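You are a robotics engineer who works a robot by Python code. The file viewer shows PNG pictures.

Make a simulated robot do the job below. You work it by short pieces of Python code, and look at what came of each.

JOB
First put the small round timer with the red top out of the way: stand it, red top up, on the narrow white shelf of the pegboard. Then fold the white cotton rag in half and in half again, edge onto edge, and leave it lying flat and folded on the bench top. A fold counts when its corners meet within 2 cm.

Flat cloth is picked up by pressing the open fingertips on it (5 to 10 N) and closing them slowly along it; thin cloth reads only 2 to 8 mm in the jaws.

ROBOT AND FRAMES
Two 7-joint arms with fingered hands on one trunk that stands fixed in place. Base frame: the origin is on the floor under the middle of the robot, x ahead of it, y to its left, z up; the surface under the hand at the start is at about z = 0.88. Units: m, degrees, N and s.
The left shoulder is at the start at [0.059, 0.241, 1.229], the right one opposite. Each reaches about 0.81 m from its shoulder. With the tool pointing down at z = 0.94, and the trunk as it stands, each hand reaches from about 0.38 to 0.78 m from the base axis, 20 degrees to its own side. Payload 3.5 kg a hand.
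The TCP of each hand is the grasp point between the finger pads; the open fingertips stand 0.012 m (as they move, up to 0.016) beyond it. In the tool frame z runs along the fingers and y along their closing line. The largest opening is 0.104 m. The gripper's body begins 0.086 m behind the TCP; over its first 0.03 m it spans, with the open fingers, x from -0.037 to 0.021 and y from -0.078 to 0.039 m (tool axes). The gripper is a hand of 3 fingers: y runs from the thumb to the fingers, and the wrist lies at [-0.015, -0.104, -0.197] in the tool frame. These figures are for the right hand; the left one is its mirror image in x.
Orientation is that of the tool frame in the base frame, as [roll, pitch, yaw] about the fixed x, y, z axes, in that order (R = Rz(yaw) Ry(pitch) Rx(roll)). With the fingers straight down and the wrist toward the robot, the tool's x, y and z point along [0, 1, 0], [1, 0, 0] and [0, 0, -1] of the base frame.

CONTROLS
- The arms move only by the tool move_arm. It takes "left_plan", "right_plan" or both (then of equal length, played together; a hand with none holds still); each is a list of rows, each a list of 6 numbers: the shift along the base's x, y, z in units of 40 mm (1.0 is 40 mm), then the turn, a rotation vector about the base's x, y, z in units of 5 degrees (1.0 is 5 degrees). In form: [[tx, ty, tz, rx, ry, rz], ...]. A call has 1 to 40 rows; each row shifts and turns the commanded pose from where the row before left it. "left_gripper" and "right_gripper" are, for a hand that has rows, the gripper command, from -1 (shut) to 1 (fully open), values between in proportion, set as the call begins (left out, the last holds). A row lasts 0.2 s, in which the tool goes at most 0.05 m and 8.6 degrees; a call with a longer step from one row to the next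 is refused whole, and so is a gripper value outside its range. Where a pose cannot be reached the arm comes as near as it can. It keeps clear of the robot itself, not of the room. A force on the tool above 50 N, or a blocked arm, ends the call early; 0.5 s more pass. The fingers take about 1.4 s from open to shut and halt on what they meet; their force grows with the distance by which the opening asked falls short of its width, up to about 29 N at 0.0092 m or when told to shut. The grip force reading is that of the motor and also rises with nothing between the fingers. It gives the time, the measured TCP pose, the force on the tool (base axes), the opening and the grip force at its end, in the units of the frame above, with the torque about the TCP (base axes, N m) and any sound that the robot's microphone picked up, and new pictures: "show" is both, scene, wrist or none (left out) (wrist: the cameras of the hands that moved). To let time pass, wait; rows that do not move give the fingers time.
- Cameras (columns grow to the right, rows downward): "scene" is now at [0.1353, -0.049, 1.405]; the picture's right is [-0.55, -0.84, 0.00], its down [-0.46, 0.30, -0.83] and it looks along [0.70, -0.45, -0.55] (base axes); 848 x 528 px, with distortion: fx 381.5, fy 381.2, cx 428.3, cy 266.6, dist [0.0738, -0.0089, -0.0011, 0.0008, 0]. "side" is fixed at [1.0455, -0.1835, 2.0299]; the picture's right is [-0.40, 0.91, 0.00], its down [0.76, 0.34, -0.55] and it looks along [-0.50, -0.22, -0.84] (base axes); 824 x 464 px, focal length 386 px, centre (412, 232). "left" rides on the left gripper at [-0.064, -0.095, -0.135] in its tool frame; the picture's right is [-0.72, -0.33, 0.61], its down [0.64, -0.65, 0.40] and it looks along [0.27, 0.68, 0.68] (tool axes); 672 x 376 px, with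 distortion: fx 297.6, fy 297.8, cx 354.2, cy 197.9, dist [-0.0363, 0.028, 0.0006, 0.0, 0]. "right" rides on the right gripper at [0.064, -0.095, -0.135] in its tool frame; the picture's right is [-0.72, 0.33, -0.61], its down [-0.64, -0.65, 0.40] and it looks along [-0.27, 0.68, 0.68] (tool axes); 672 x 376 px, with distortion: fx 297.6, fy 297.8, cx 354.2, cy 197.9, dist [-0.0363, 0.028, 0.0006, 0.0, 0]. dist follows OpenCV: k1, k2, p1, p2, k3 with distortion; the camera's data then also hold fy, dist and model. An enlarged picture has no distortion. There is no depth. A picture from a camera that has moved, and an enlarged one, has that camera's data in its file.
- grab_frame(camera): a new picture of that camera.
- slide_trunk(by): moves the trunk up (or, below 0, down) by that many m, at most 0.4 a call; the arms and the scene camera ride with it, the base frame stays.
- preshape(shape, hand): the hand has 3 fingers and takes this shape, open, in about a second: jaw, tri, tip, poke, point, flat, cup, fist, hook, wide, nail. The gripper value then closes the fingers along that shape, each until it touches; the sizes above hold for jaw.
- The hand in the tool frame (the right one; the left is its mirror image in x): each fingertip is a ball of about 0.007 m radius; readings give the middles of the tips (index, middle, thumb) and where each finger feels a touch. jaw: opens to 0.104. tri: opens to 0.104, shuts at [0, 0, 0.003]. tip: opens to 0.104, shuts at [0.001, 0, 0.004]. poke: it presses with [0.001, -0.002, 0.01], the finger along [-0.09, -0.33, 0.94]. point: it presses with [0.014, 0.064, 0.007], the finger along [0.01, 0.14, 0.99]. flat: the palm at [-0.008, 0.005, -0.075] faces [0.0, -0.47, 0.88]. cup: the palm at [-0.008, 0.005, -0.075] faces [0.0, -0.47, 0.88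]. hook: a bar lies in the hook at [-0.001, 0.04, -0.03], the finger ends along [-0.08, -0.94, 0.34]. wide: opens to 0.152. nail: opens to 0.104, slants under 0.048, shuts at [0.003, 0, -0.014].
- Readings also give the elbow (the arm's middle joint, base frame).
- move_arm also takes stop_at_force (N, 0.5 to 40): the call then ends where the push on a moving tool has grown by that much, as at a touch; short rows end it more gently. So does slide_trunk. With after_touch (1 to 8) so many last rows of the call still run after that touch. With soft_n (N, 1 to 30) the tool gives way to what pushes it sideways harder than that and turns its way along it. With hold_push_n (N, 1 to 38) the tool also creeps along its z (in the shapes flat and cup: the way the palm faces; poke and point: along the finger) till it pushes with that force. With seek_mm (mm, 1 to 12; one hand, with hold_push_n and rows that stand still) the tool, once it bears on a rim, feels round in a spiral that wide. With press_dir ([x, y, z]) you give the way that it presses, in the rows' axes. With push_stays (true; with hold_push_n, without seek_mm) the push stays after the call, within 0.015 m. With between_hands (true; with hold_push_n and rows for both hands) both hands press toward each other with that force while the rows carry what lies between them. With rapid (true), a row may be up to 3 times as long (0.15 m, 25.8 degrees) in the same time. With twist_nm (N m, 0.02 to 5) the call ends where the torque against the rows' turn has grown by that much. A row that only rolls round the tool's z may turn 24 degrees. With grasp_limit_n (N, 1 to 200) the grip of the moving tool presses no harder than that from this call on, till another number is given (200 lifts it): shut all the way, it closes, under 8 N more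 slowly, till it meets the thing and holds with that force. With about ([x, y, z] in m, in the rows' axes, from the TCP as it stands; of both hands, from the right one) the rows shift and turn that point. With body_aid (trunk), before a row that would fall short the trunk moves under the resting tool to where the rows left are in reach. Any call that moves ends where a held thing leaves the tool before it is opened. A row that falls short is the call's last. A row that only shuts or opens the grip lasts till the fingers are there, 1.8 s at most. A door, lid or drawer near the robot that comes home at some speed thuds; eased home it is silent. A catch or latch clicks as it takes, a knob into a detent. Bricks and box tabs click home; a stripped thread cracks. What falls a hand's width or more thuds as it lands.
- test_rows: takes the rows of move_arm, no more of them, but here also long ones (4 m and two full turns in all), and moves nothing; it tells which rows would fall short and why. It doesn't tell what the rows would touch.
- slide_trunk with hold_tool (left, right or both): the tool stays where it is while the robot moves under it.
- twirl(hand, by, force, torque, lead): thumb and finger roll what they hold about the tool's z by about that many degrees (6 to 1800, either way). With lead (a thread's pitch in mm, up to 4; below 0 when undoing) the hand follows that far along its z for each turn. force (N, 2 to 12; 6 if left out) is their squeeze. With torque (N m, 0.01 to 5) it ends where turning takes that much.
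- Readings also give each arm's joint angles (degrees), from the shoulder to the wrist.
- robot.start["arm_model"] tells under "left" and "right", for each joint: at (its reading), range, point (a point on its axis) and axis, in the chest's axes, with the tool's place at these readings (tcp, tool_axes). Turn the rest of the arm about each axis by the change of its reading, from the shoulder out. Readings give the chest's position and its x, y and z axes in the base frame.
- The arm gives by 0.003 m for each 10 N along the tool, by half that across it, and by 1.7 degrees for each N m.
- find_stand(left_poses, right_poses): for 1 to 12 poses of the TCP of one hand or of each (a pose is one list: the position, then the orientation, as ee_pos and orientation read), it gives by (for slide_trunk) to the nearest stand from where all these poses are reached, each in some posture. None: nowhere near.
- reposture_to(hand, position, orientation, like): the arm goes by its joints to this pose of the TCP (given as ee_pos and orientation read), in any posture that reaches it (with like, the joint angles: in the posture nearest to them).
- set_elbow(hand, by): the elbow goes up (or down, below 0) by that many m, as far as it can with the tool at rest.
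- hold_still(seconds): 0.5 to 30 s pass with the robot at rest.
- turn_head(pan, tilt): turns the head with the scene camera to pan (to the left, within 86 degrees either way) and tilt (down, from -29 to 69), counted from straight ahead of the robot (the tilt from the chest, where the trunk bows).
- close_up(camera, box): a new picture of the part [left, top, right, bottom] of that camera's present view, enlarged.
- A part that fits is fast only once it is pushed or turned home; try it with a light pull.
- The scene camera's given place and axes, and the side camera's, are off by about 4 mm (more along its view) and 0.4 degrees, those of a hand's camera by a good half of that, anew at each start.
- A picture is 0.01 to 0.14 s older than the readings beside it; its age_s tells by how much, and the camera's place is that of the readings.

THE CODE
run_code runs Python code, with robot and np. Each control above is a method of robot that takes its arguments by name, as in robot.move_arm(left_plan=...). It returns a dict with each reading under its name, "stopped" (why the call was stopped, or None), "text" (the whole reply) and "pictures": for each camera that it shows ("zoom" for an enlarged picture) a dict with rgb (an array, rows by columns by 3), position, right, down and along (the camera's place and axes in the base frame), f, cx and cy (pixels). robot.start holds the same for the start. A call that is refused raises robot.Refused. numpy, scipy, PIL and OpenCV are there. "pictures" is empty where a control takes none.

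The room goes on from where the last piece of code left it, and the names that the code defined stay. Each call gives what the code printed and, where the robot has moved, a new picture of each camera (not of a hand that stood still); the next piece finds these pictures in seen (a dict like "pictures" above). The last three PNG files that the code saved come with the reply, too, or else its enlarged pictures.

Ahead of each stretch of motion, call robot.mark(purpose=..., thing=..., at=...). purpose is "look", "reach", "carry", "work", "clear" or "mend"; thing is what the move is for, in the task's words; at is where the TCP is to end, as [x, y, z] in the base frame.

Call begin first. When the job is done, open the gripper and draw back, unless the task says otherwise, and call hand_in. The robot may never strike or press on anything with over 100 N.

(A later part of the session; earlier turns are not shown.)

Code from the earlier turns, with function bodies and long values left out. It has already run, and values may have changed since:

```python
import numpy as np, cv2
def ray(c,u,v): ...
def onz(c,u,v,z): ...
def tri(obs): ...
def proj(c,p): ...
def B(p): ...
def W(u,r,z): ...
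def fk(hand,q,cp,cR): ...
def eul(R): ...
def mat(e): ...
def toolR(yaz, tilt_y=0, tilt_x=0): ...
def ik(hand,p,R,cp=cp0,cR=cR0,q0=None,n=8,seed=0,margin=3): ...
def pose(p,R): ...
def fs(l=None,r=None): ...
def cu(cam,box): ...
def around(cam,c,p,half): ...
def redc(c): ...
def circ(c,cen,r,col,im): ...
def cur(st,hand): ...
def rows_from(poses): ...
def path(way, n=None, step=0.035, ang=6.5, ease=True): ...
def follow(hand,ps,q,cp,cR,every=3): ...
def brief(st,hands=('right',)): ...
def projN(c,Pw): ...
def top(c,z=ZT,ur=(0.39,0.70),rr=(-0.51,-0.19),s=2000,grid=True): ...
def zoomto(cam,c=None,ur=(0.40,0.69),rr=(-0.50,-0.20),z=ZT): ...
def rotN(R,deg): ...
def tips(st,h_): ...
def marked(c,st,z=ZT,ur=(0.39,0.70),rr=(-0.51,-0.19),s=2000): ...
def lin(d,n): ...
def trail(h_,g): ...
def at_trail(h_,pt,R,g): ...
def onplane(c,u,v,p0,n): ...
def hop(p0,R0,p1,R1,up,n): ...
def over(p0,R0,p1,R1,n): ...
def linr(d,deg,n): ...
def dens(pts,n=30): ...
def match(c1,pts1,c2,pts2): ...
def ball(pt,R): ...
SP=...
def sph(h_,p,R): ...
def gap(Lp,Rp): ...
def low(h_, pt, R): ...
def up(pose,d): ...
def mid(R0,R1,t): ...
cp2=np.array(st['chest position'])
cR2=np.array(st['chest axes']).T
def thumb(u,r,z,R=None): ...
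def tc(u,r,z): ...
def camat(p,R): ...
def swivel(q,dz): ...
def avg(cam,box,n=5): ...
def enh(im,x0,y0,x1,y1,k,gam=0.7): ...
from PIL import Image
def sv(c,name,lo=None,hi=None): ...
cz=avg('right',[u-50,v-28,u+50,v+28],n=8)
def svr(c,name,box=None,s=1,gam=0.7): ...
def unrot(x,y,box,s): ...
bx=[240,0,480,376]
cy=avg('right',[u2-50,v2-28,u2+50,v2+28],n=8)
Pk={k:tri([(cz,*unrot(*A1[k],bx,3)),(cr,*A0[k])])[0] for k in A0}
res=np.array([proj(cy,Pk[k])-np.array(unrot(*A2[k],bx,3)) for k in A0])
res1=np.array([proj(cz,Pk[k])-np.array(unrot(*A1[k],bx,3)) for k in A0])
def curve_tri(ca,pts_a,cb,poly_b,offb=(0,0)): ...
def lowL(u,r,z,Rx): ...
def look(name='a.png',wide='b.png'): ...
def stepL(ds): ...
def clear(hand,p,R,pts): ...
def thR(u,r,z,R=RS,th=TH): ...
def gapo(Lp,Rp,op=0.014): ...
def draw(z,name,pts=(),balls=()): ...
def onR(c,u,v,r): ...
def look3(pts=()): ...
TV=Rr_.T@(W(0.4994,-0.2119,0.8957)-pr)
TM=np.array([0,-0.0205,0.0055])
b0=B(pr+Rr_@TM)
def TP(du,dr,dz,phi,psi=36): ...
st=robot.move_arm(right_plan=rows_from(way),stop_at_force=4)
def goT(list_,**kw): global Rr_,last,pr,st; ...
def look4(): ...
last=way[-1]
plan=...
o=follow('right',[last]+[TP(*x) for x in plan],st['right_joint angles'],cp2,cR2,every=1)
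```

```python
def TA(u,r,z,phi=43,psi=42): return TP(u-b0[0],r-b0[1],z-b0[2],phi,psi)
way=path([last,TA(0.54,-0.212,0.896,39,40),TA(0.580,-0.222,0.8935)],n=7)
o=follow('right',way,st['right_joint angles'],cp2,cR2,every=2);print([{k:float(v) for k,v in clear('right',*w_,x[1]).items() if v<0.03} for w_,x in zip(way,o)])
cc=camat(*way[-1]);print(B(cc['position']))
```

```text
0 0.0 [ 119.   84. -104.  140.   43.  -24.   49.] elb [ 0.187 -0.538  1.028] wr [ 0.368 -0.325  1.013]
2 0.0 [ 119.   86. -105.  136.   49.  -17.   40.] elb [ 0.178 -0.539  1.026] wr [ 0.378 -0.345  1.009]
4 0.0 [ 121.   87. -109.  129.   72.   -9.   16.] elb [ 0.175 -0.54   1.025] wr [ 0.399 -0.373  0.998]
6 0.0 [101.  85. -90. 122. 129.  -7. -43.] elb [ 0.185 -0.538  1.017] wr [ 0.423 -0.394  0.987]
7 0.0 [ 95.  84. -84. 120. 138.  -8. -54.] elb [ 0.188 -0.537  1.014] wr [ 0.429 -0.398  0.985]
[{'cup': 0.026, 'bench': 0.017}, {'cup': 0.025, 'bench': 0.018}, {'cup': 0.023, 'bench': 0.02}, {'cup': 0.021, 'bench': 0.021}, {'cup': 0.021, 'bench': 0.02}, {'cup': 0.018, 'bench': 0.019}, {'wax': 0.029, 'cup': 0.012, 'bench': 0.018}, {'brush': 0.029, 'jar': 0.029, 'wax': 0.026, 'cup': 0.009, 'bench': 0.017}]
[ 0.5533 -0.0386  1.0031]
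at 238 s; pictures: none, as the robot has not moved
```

```python
pr,Rr_=cur(st,'right');c0=robot.grab_frame(camera='right')['pictures']['right']
for psi,phi in ((30,43),(34,43),(37,43),(34,39),(37,39),(34,36)):
    out=[]
    for pt in ((0.580,-0.222,0.8935),(0.572,-0.265,0.892)):
        P=TA(*pt,phi,psi);e,qq=ik('right',*P,cp2,cR2,q0=np.array(st['right_joint angles']),margin=0)[0];pts=fk('right',qq,cp2,cR2)[2]
        out.append((qq.round(0).tolist(),{k:float(v) for k,v in clear('right',*P,pts).items() if v<0.03}))
    cc=camat(*TA(0.580,-0.222,0.8935,phi,psi));print(psi,phi,out,B(cc['position']).round(3),proj(cc,W(0.575,-0.262,0.884)).round(0))
```

```text
30 43 [([106.0, 85.0, -96.0, 129.0, 9.0, -14.0, 77.0], {'wax': 0.027, 'cup': 0.013, 'bench': 0.017}), ([98.0, 76.0, -88.0, 127.0, 10.0, -21.0, 77.0], {'wax': 0.026, 'cup': 0.006, 'bench': 0.016})] [ 0.478 -0.094  0.947] [294. 260.]
34 43 [([105.0, 85.0, -95.0, 126.0, 21.0, -8.0, 65.0], {'wax': 0.027, 'cup': 0.013, 'bench': 0.017}), ([97.0, 77.0, -87.0, 124.0, 17.0, -15.0, 69.0], {'wax': 0.026, 'cup': 0.006, 'bench': 0.016})] [ 0.488 -0.087  0.947] [297. 261.]
37 43 [([116.0, 85.0, -107.0, 124.0, 41.0, -3.0, 45.0], {'wax': 0.028, 'cup': 0.018, 'bench': 0.017}), ([99.0, 77.0, -89.0, 122.0, 26.0, -10.0, 60.0], {'wax': 0.027, 'cup': 0.008, 'bench': 0.016})] [ 0.495 -0.083  0.947] [299. 263.]
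34 39 [([118.0, 84.0, -106.0, 126.0, 45.0, -11.0, 43.0], {'cup': 0.022, 'bench': 0.018}), ([109.0, 75.0, -97.0, 123.0, 31.0, -17.0, 58.0], {'cup': 0.021, 'bench': 0.016})] [ 0.488 -0.091  0.957] [299. 258.]
37 39 [([125.0, 83.0, -113.0, 124.0, 67.0, -8.0, 21.0], {'cup': 0.026, 'bench': 0.018}), ([114.0, 75.0, -102.0, 121.0, 39.0, -12.0, 50.0], {'cup': 0.026, 'bench': 0.016})] [ 0.495 -0.087  0.957] [302. 259.]
34 36 [([121.0, 83.0, -108.0, 125.0, 56.0, -15.0, 34.0], {'cup': 0.027, 'bench': 0.018}), ([115.0, 74.0, -102.0, 123.0, 40.0, -18.0, 52.0], {'bench': 0.017})] [ 0.489 -0.095  0.965] [301. 256.]
at 240 s; pictures: none, as the robot has not moved
```

```python
def TA(u,r,z,phi=39,psi=35): return TP(u-b0[0],r-b0[1],z-b0[2],phi,psi)
def goA(way,**kw):
    global st,last
    last=way[-1]
    robot.mark(purpose='mend',thing='tucked inner corner of the white cotton rag',at=[float(x) for x in way[-1][0]])
    st=robot.move_arm(right_plan=rows_from(way),**kw)
    brief(st,('right',));p,R=cur(st,'right');print('thumb',B(p+R@TM),'left force',st['left_ft_force'])
def look5(pt=(0.57,-0.258,0.886)):
    c=robot.grab_frame(camera='right')['pictures']['right'];u,v=proj(c,W(*pt));z1=avg('right',[u-50,v-28,u+50,v+28],n=4)
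    a=z1['rgb'].astype(float);Image.fromarray((np.clip(a/np.percentile(a,99.7),0,1)**0.75*255).astype(np.uint8)).resize((1344,756),Image.BICUBIC).save('a.png')
    c=robot.grab_frame(camera='scene')['pictures']['scene'];u,v=proj(c,W(*pt));z2=avg('scene',[u-56,v-30,u+56,v+40],n=3);draw(z2,'b.png')
    c=robot.grab_frame(camera='left')['pictures']['left'];u,v=proj(c,W(*pt));z3=avg('left',[u-90,v-50,u+90,v+50],n=3);draw(z3,'c.png')
    return z1,z2,z3
goA(path([last,TA(0.54,-0.212,0.896,37,36),TA(0.580,-0.222,0.8935)],n=6),stop_at_force=4)
z1,z2,z3=look5()
```

```text
t 243.6 stopped None
right {'ee_pos': [0.5794, -0.2449, 0.9108], 'orientation': [140.9, 0.2, 124.7], 'ft_force': [-0.6, -0.6, 0.3], 'grip_width': 0.0243, 'gripper_force': 0.1, 'fingertips': [[0.0059, 0.0188, 0.0035], [-0.0109, 0.0201, 0.0037], [-0.0001, -0.0196, 0.0027]], 'joint angles': [116.8, 83.5, -104.5, 125.0, 49.7, -10.9, 38.7], 'elbow': [0.1917, -0.5382, 1.0261]}
thumb [ 0.5807 -0.2243  0.8936] left force [-0.4, -0.4, 3.8]
at 246 s; pictures: scene, right, side, a.png, b.png, c.png
```

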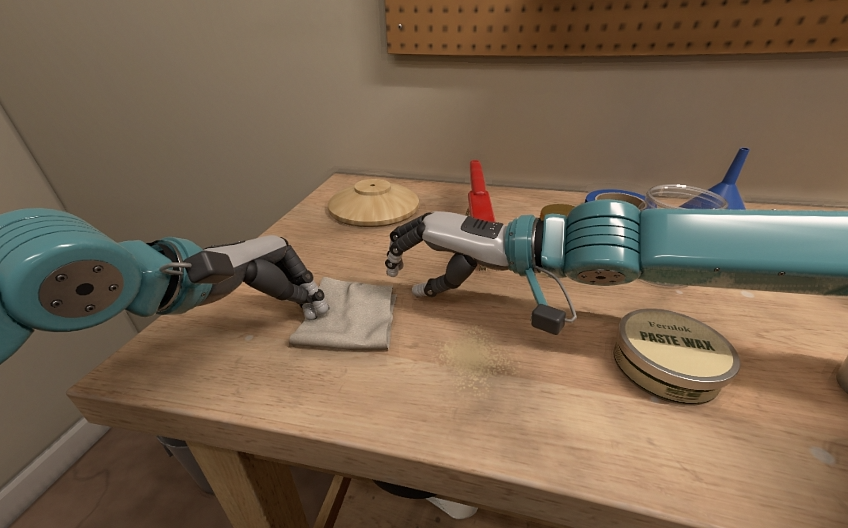

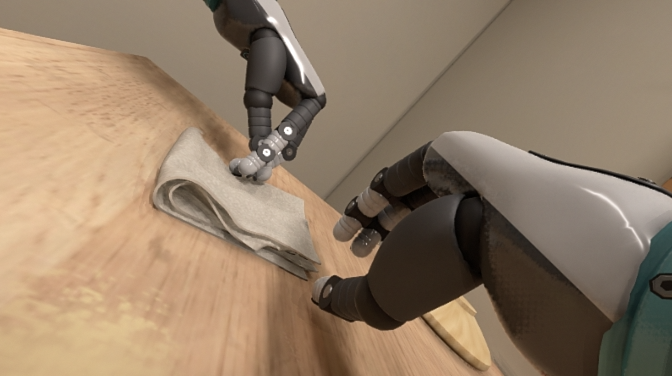

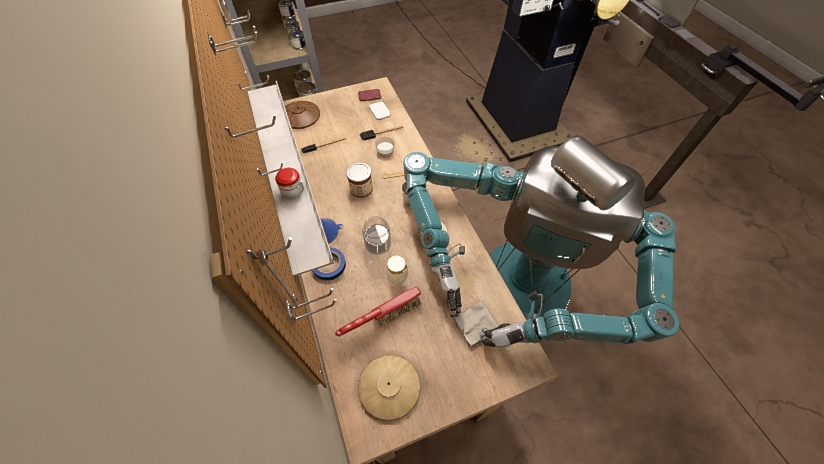

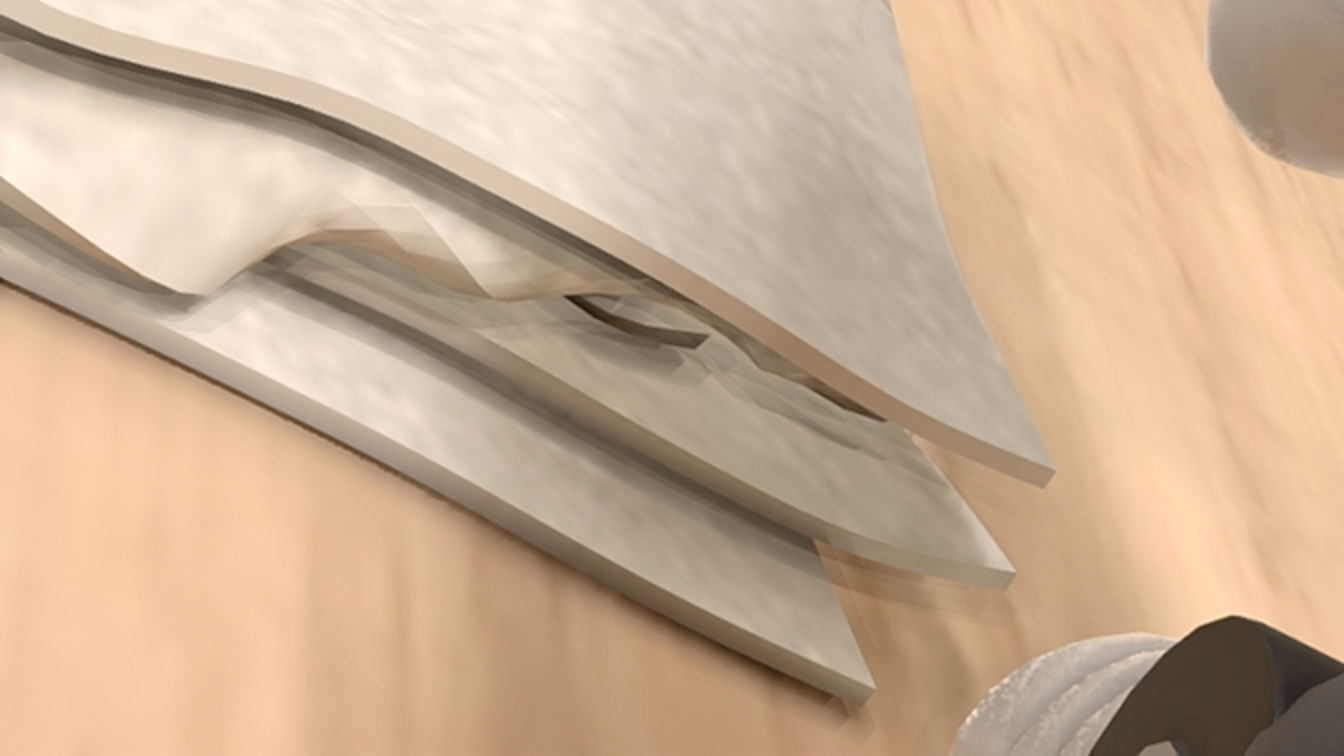

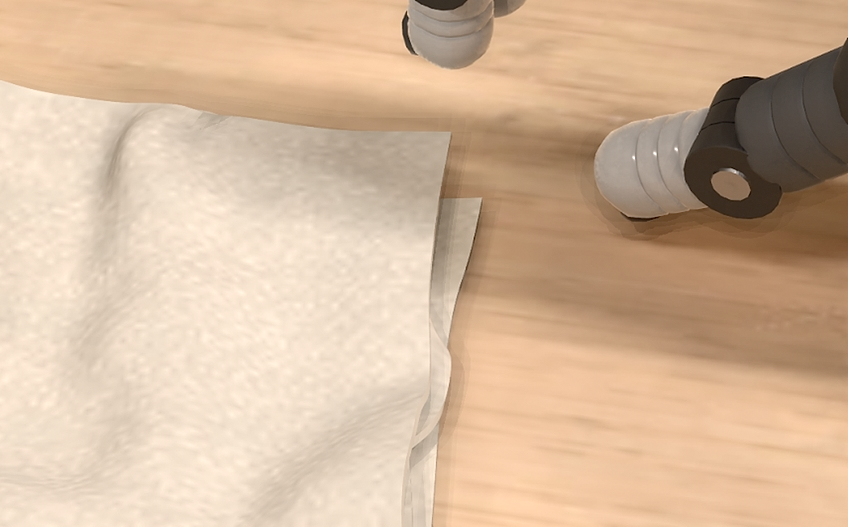

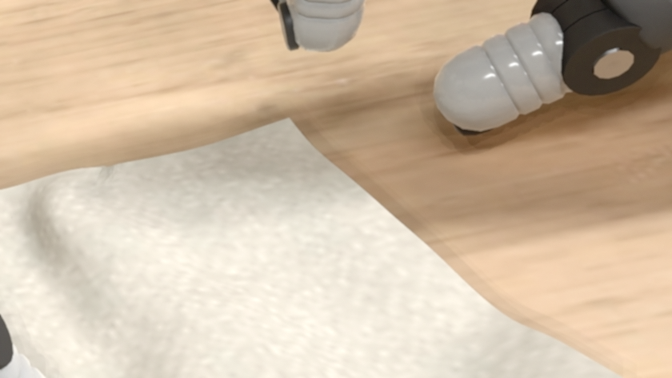

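```python
pt,e=tri([(z1,525,239),(z2,450,131),(z3,290,118)]);print('top',B(pt),e)
pt2,e=tri([(z1,525,239),(z3,290,118)]);print('top r+l',B(pt2),e)
pb,e=tri([(z1,435.5,347.5),(z2,481,198)]);print('bottom',B(pb),e)
for zb in (0.8805,0.882):
    P={k:B(onz(z1,x/2,y/2,zb+dz)) for k,(x,y,dz) in dict(bottom=(871,695,0),second=(1012,581,0.0039),top=(1050,478,0.0113),ear=(704,342,0.0036),A=(190,293,0.002),nose=(500,298,0.0035)).items()}
    print(zb,{k:v.round(4).tolist() for k,v in P.items()});print({k:round(float(np.linalg.norm(P[k]-P['ear']))*1e3,1) for k in ('bottom','second','top')})
c=robot.grab_frame(camera='right')['pictures']['right'];z=avg('right',[140,120,340,300],n=3);draw(z,'a.png')
```

```text
top [ 0.5896 -0.2598  0.8913] [0.0004, 0.0008, 0.0005]
top r+l [ 0.5893 -0.2601  0.891 ] [0.0001, 0.0001]
bottom [ 0.5869 -0.2535  0.8798] [0.0003, 0.0003]
0.8805 {'bottom': [0.5855, -0.2514, 0.8805], 'second': [0.5934, -0.2625, 0.8844], 'top': [0.5883, -0.2583, 0.8918], 'ear': [0.5736, -0.2671, 0.8841], 'A': [0.5445, -0.2457, 0.8825], 'nose': [0.5604, -0.2586, 0.884]}
{'bottom': 20.1, 'second': 20.4, 'top': 18.8}
0.882 {'bottom': [0.5837, -0.2483, 0.882], 'second': [0.5913, -0.259, 0.8859], 'top': [0.5861, -0.2545, 0.8933], 'ear': [0.5719, -0.2636, 0.8856], 'A': [0.5434, -0.2426, 0.884], 'nose': [0.559, -0.2553, 0.8855]}
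{'bottom': 19.6, 'second': 19.9, 'top': 18.5}
at 249 s; pictures: a.png
```

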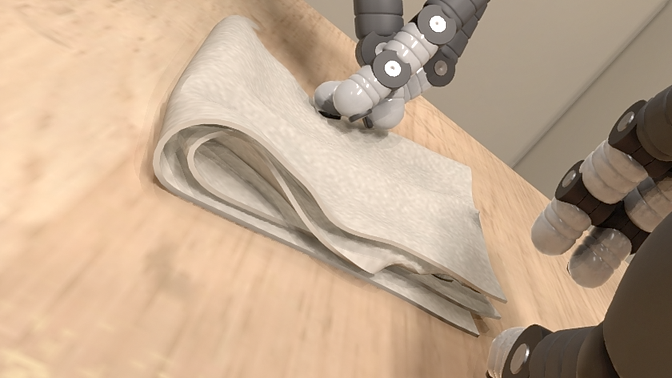

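```python
def t2(a,b):
    p_,e=tri([(cz,*(np.array(unrot(*a,bx,3))+res1.mean(0))),(cy,*(np.array(unrot(*b,bx,3))+res.mean(0)))]);return np.round((B(p_)-B(Pk['ear']))*1e3,1),e
for k,(a,b) in dict(ear_l=((108,283),(103,327)),apex=((290,222),(290,270)),band_mid=((240,303),(225,330)),far_bot=((610,318),(590,310)),far_end=((690,285),(672,283)),kink=((455,280),(440,303)),tri=((182,245),(200,285))).items(): print(k,t2(a,b))
for k in Pk: print(k,np.round((B(Pk[k])-B(Pk['ear']))*1e3,1))
```

```text
ear_l (array([-9.5,  2.9, -0.6]), [0.0007, 0.0007])
apex (array([-6.5,  7.2,  3.5]), [0.0006, 0.0006])
band_mid (array([-4.7,  1.7, -0.6]), [0.0004, 0.0004])
far_bot (array([8. , 0.9, 1.2]), [0.0002, 0.0002])
far_end (array([8.6, 3.9, 3.5]), [0.0002, 0.0002])
kink (array([0.3, 4.9, 2.3]), [0.0002, 0.0002])
tri (array([-7.4,  3.2,  1.2]), [0.0009, 0.0009])
top [13.   9.8  7.7]
second [19.2  4.9  0.2]
bottom [11.4 15.3 -3.6]
ear [0. 0. 0.]
at 249 s; pictures: none, as the robot has not moved
```

```python
ql=np.array(st['left_joint angles']);FT=np.array([[-0.006,-0.0035,0.0015],[0.0115,-0.001,0.003],[0.002,0.010,-0.0015]])
def lowL(u,r,z,Rx):
    w=(Rx@FT.T).T;return (W(u,r,z)-w[w[:,2].argmin()],Rx)
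for az in (-47,-35):
  for ty in (-15,-30):
   for tx in (-15,-30):
    Rx=toolR(az,ty,tx);P=lowL(0.488,-0.255,0.891,Rx)
    e,qq=ik('left',*P,cp2,cR2,q0=ql,margin=0)[0];pts=fk('left',qq,cp2,cR2)[2];w=(Rx@FT.T).T
    print(az,ty,tx,round(e,1),qq.round(0),pts[3].round(2),round(float((sph('left',*P)[13:,2]-SP[13:,3]).min()),3),[gapo(P,TA(*pt)) for pt in ((0.557,-0.24,0.893),(0.557,-0.257,0.891))],np.round([B(x-w[w[:,2].argmin()])*1e3 for x in w]).tolist())
```

```text
-47 -15 -15 0.0 [106.   8. -83.  99.  57. -53.  61.] [0.43 0.26 1.02] 0.893 [0.021, 0.018] [[-3.0, 17.0, 5.0], [0.0, 0.0, 0.0], [9.0, 8.0, 9.0]]
-47 -15 -30 0.0 [ 99.  12. -84. 110.  28. -52.  77.] [0.43 0.28 0.98] 0.887 [0.035, 0.035] [[-4.0, 17.0, 5.0], [0.0, 0.0, 0.0], [7.0, 7.0, 12.0]]
-47 -30 -15 0.0 [101.  12. -80.  97.  65. -44.  59.] [0.43 0.28 0.99] 0.895 [0.021, 0.02] [[-3.0, 15.0, 9.0], [0.0, 0.0, 0.0], [9.0, 5.0, 11.0]]
-47 -30 -30 0.0 [ 93.  15. -80. 109.  32. -43.  82.] [0.42 0.29 0.95] 0.89 [0.035, 0.035] [[-3.0, 15.0, 9.0], [0.0, 0.0, 0.0], [7.0, 4.0, 13.0]]
-35 -15 -15 0.0 [109.   5. -86. 102.  47. -62.  80.] [0.43 0.24 1.03] 0.893 [0.021, 0.019] [[0.0, 17.0, 5.0], [0.0, 0.0, 0.0], [11.0, 6.0, 9.0]]
-35 -15 -30 0.0 [101.   7. -87. 112.  21. -67.  91.] [0.43 0.25 0.99] 0.887 [0.036, 0.033] [[0.0, 17.0, 5.0], [0.0, 0.0, 0.0], [8.0, 5.0, 12.0]]
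-35 -30 -15 0.0 [107.  11. -87. 103.  49. -49.  87.] [0.43 0.27 1.02] 0.895 [0.024, 0.025] [[-0.0, 15.0, 9.0], [0.0, 0.0, 0.0], [10.0, 3.0, 11.0]]
-35 -30 -30 0.0 [102.  12. -90. 113.  19. -56. 107.] [0.43 0.28 0.99] 0.89 [0.037, 0.038] [[-0.0, 15.0, 9.0], [0.0, 0.0, 0.0], [8.0, 2.0, 13.0]]
at 249 s; pictures: none, as the robot has not moved
```

```python
for r_ in (-0.234,-0.238): print({k:np.round(B(onR(z,*x,r_))[[0,2]],4).tolist() for k,x in dict(nose=(156,160),crest=(225,126),in_nose=(190,160),bot=(200,212)).items()})
RH2=toolR(-42,-22,-20);pl,Rl=cur(st,'left')
wl=path([(pl,Rl),(pl+W(0,0.002,0.018),Rl),lowL(0.495,-0.285,0.922,mid(Rl,RH2,0.7)),lowL(0.486,-0.254,0.912,RH2)],n=9)
print([gapo(a,last) for a in wl])
robot.mark(purpose='mend',thing='white cotton rag (hold it down)',at=[float(x) for x in wl[-1][0]])
st=robot.move_arm(left_plan=rows_from(wl))
brief(st,('left',));p,R=cur(st,'left');print([B(p+R@f) for f in FT])
z=avg('right',[140,110,340,290],n=3);draw(z,'a.png')
z=avg('scene',[330,290,430,360],n=3);draw(z,'b.png')
```

```text
{'nose': [0.4873, 0.8843], 'crest': [0.4931, 0.8991], 'in_nose': [0.4923, 0.8883], 'bot': [0.5007, 0.8791]}
{'nose': [0.4872, 0.8822], 'crest': [0.4931, 0.8975], 'in_nose': [0.4923, 0.8863], 'bot': [0.5009, 0.8768]}
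[0.074, 0.072, 0.069, 0.063, 0.056, 0.052, 0.051, 0.049, 0.048, 0.049]
t 251.1 stopped None
left {'ee_pos': [0.5171, -0.1698, 0.9158], 'orientation': [160.1, 22.4, 48.1], 'ft_force': [0.1, 0.1, -0.4], 'grip_width': 0.0, 'gripper_force': 28.8, 'fingertips': [[-0.0054, -0.0035, 0.002], [0.0109, -0.0045, 0.0002], [0.0025, 0.0107, -0.003]], 'joint angles': [105.1, 11.0, -82.2, 105.2, 47.3, -52.6, 76.2], 'elbow': [0.4308, 0.2691, 1.0121]}
[array([ 0.4833, -0.2389,  0.9157]), array([ 0.4853, -0.255 ,  0.9085]), array([ 0.4944, -0.2497,  0.9195])]
at 252 s; pictures: scene, left, side, a.png, b.png
```

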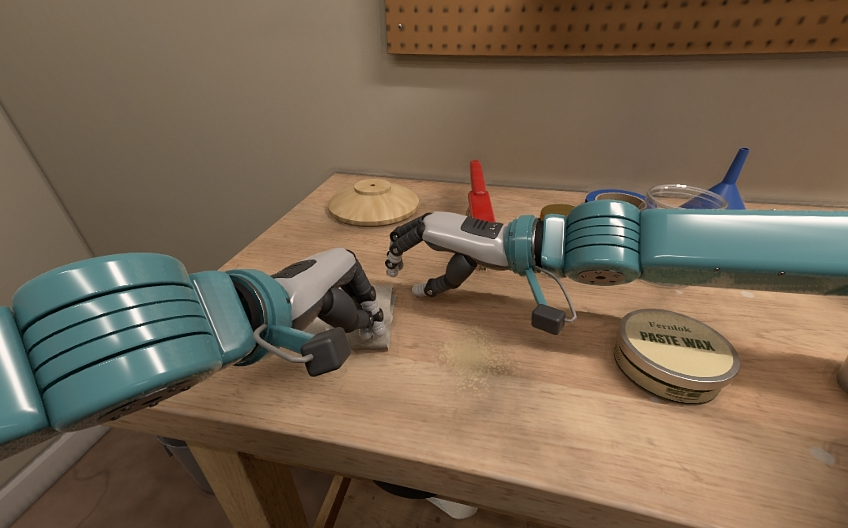

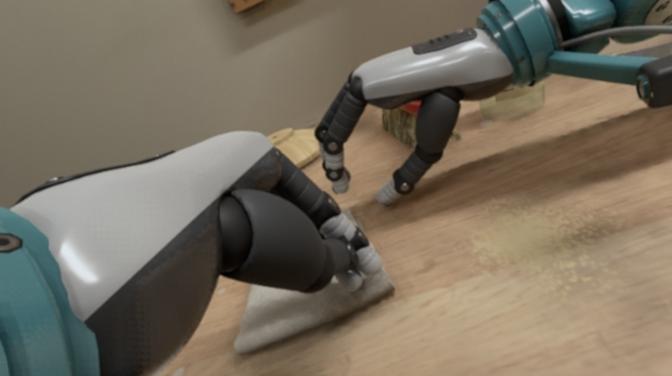

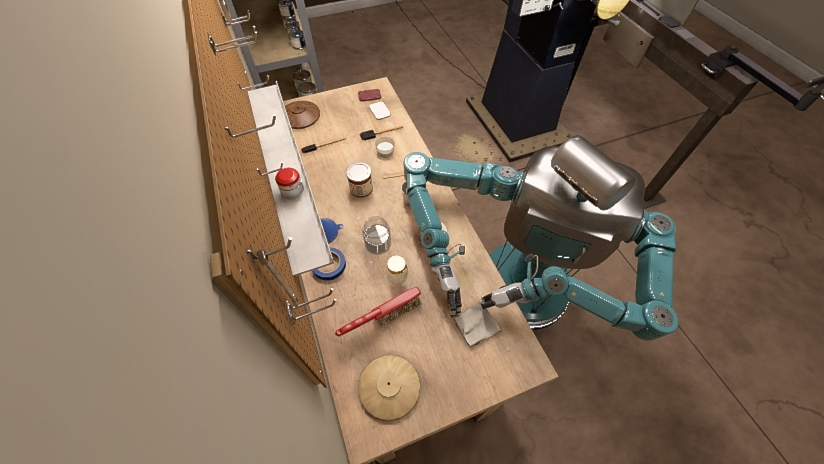

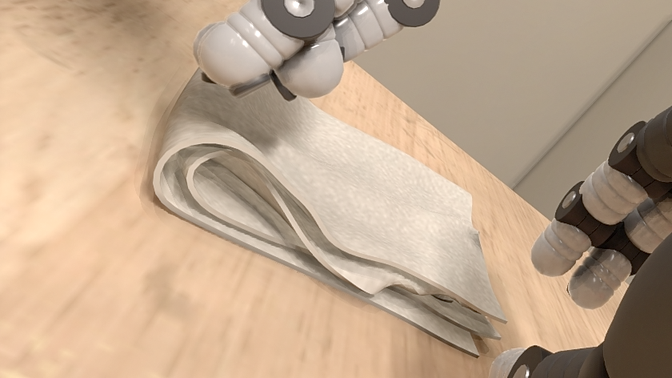

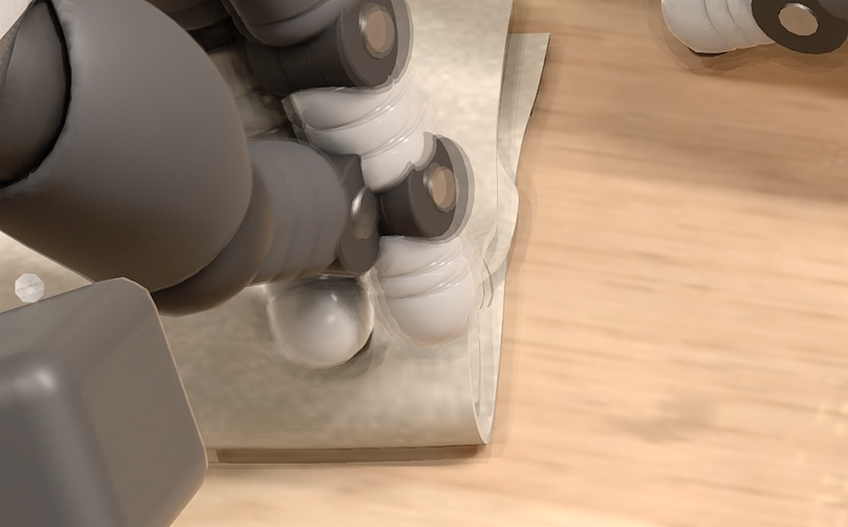

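```python
p,_=cur(st,'left')
robot.mark(purpose='mend',thing='white cotton rag (hold it down)',at=[float(x) for x in p+W(0.011,0.002,-0.018)])
st=robot.move_arm(left_plan=stepL([(0.005,0.002,-0.003),(0.003,0,-0.004),(0.003,0,-0.004),(0,0,-0.001),(0,0,0),(0,0,0),(0,0,0)]),hold_push_n=4,press_dir=[0,0,-1],push_stays=True)
brief(st,('left',));p,R=cur(st,'left');print([B(p+R@f) for f in FT])
z1,z2,z3=look5()
z=avg('right',[140,120,340,300],n=3);draw(z,'c.png')
```

```text
t 253.7 stopped None
left {'ee_pos': [0.5223, -0.1806, 0.8959], 'orientation': [160.0, 22.5, 47.7], 'ft_force': [-1.1, -0.4, 4.2], 'mean force': [0.02, -0.03, 2.27], 'grip_width': 0.0, 'gripper_force': 28.9, 'fingertips': [[-0.0059, -0.0042, 0.0016], [0.0111, -0.0063, 0.0006], [0.0031, 0.0133, -0.0019]], 'joint angles': [102.6, 9.4, -83.4, 102.5, 44.6, -50.9, 75.8], 'elbow': [0.4333, 0.2593, 0.9997]}
[array([ 0.4946, -0.235 ,  0.8958]), array([ 0.4967, -0.251 ,  0.8886]), array([ 0.5057, -0.2457,  0.8996])]
at 257 s; pictures: scene, left, side, a.png, b.png, c.png
```

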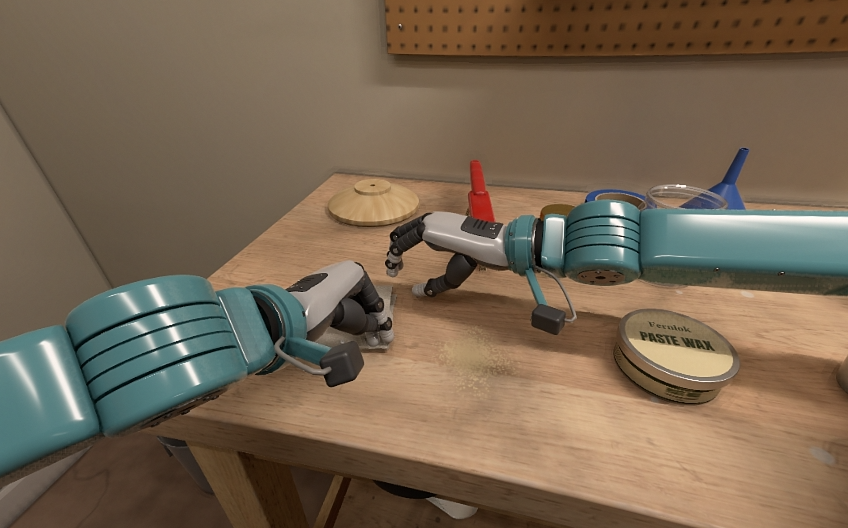

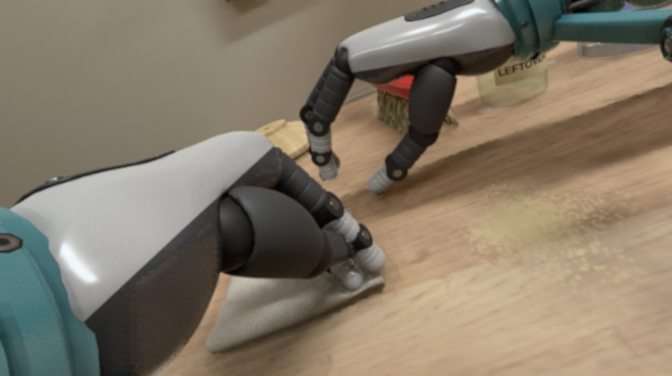

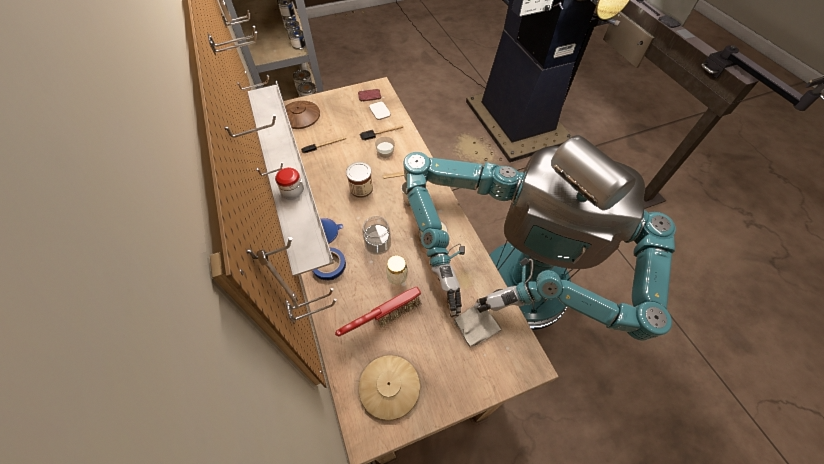

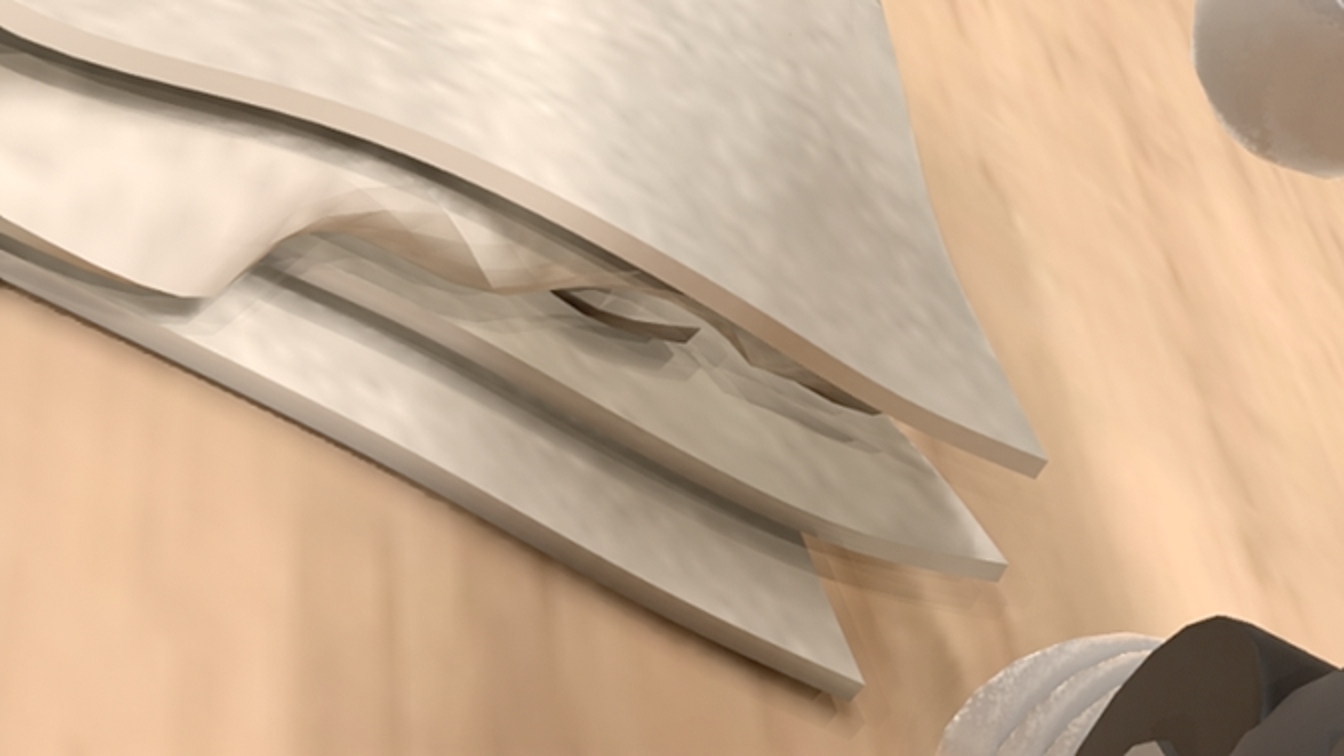

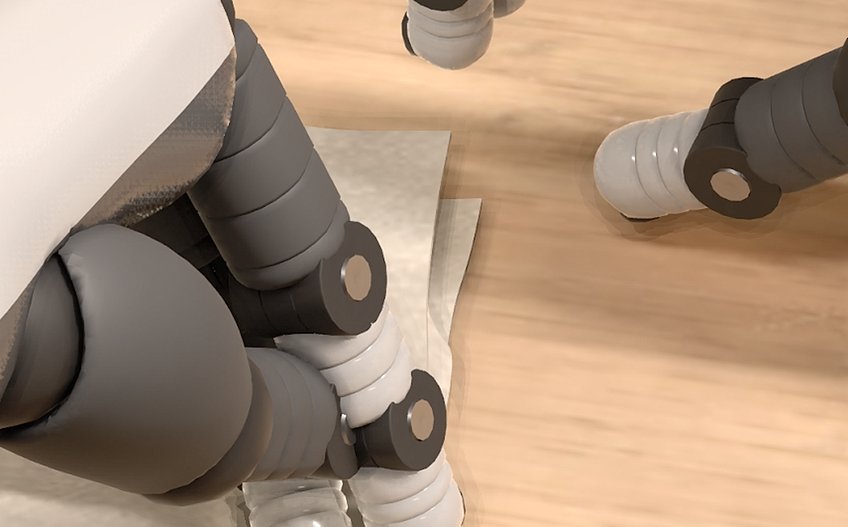

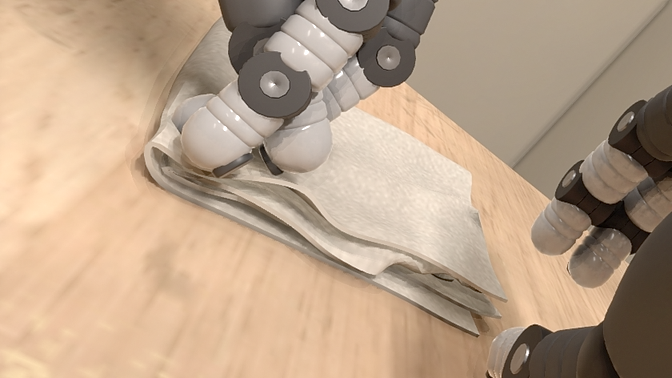

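```python
goA([last,TA(0.578,-0.230,0.8915),TA(0.576,-0.238,0.8895),TA(0.575,-0.244,0.889),TA(0.575,-0.249,0.8895),TA(0.575,-0.253,0.8915),TA(0.5745,-0.257,0.892)],stop_at_force=3)
z1,z2,z3=look5()
```

```text
t 259.1 stopped None
right {'ee_pos': [0.5999, -0.2182, 0.9102], 'orientation': [140.9, 0.2, 124.7], 'ft_force': [-0.3, -0.1, 0.1], 'grip_width': 0.0243, 'gripper_force': 0.1, 'fingertips': [[0.0059, 0.0188, 0.0035], [-0.0109, 0.0201, 0.0037], [-0.0001, -0.0196, 0.0027]], 'joint angles': [109.4, 76.7, -97.0, 122.9, 35.9, -14.7, 53.0], 'elbow': [0.2275, -0.5264, 1.0237]}
thumb [ 0.5763 -0.2577  0.893 ] left force [-0.2, 0.0, 4.6]
at 262 s; pictures: scene, right, side, a.png, b.png, c.png
```

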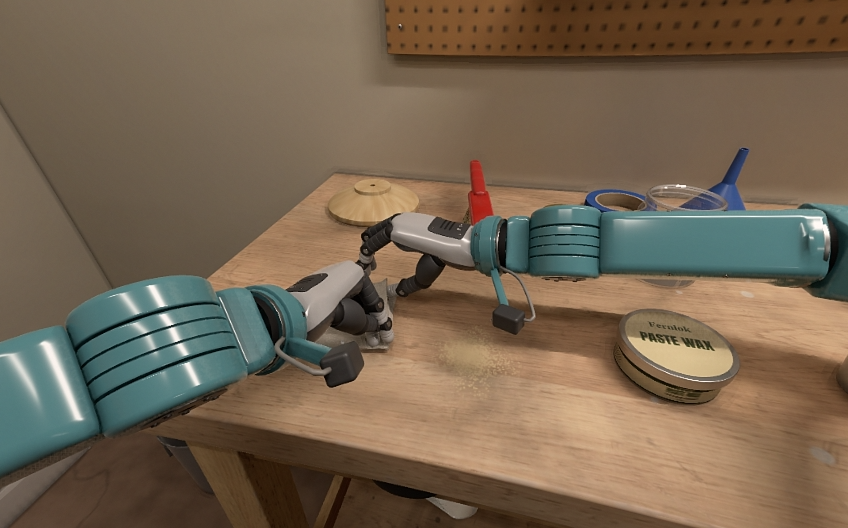

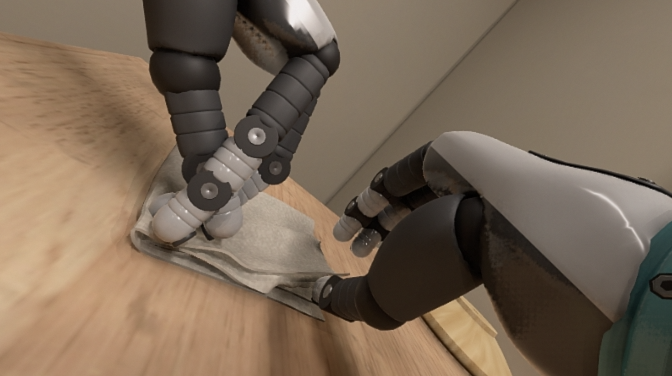

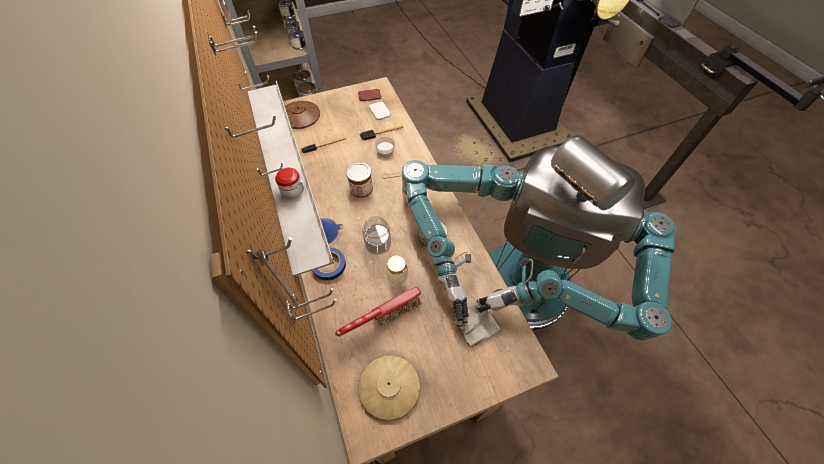

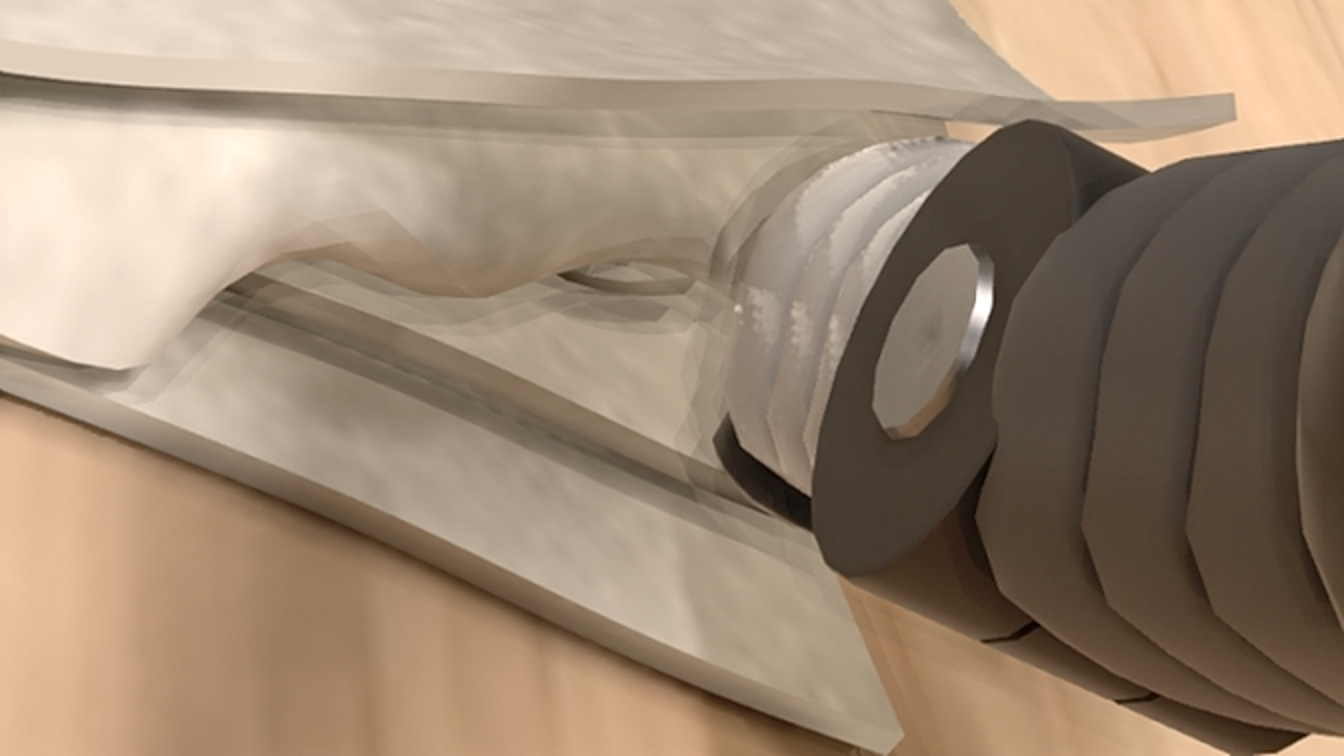

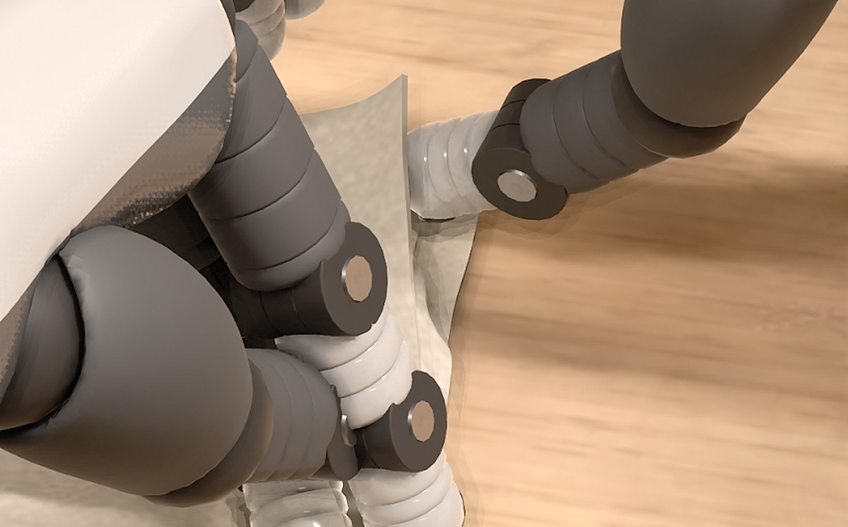

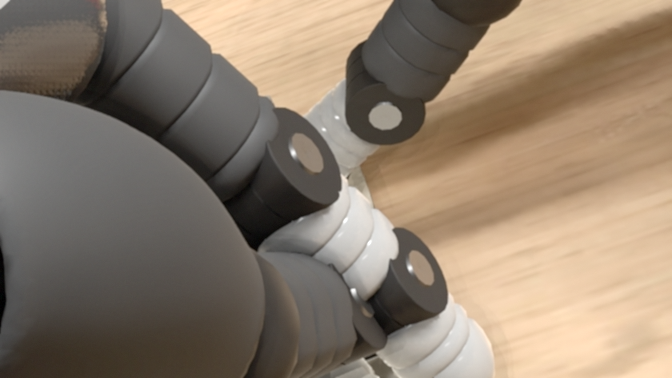

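```python
print({k:B(onz(z1,x/2,y/2,zz)).round(4).tolist() for k,(x,y,zz) in dict(bottom=(895,745,0.8805),ear=(693,283,0.8841),ear_l=(560,274,0.8838),A=(130,368,0.8825),nose=(480,296,0.884),l2edge=(690,482,0.883)).items()})
p,R=cur(st,'right')
for nm,t_ in (('TM',TM),('TV',TV)): print(nm,B(p+R@t_),proj(z1,p+R@t_)*2,z1['f']*2*0.0085/np.linalg.norm(p+R@t_-z1['position']))
```

```text
{'bottom': [0.5856, -0.2516, 0.8805], 'ear': [0.5742, -0.2695, 0.8841], 'ear_l': [0.5662, -0.2647, 0.8838], 'A': [0.545, -0.2454, 0.8825], 'nose': [0.5611, -0.2594, 0.884], 'l2edge': [0.5729, -0.2569, 0.883]}
TM [ 0.5763 -0.2577  0.893 ] [912.1618 339.0488] 195.70396556241778
TV [ 0.5775 -0.2588  0.8909] [892.7818 368.9402] 193.143594133491
at 262 s; pictures: none, as the robot has not moved
```

```python
goA([last,TA(0.5738,-0.2595,0.8915),TA(0.573,-0.262,0.8912),TA(0.572,-0.265,0.891)],stop_at_force=3)
z1,z2,z3=look5((0.568,-0.265,0.886))
```

```text
t 263.1 stopped None
right {'ee_pos': [0.6031, -0.2105, 0.9078], 'orientation': [141.0, 0.2, 124.6], 'ft_force': [0.4, -0.5, 1.1], 'grip_width': 0.0243, 'gripper_force': 0.1, 'fingertips': [[0.0059, 0.0188, 0.0035], [-0.0109, 0.0201, 0.0037], [-0.0001, -0.0196, 0.0027]], 'joint angles': [107.5, 75.2, -95.2, 122.7, 33.5, -15.8, 55.2], 'elbow': [0.2335, -0.5244, 1.0228]}
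thumb [ 0.5731 -0.2653  0.8906] left force [0.2, 0.1, 3.4]
at 266 s; pictures: scene, right, side, a.png, b.png, c.png
```

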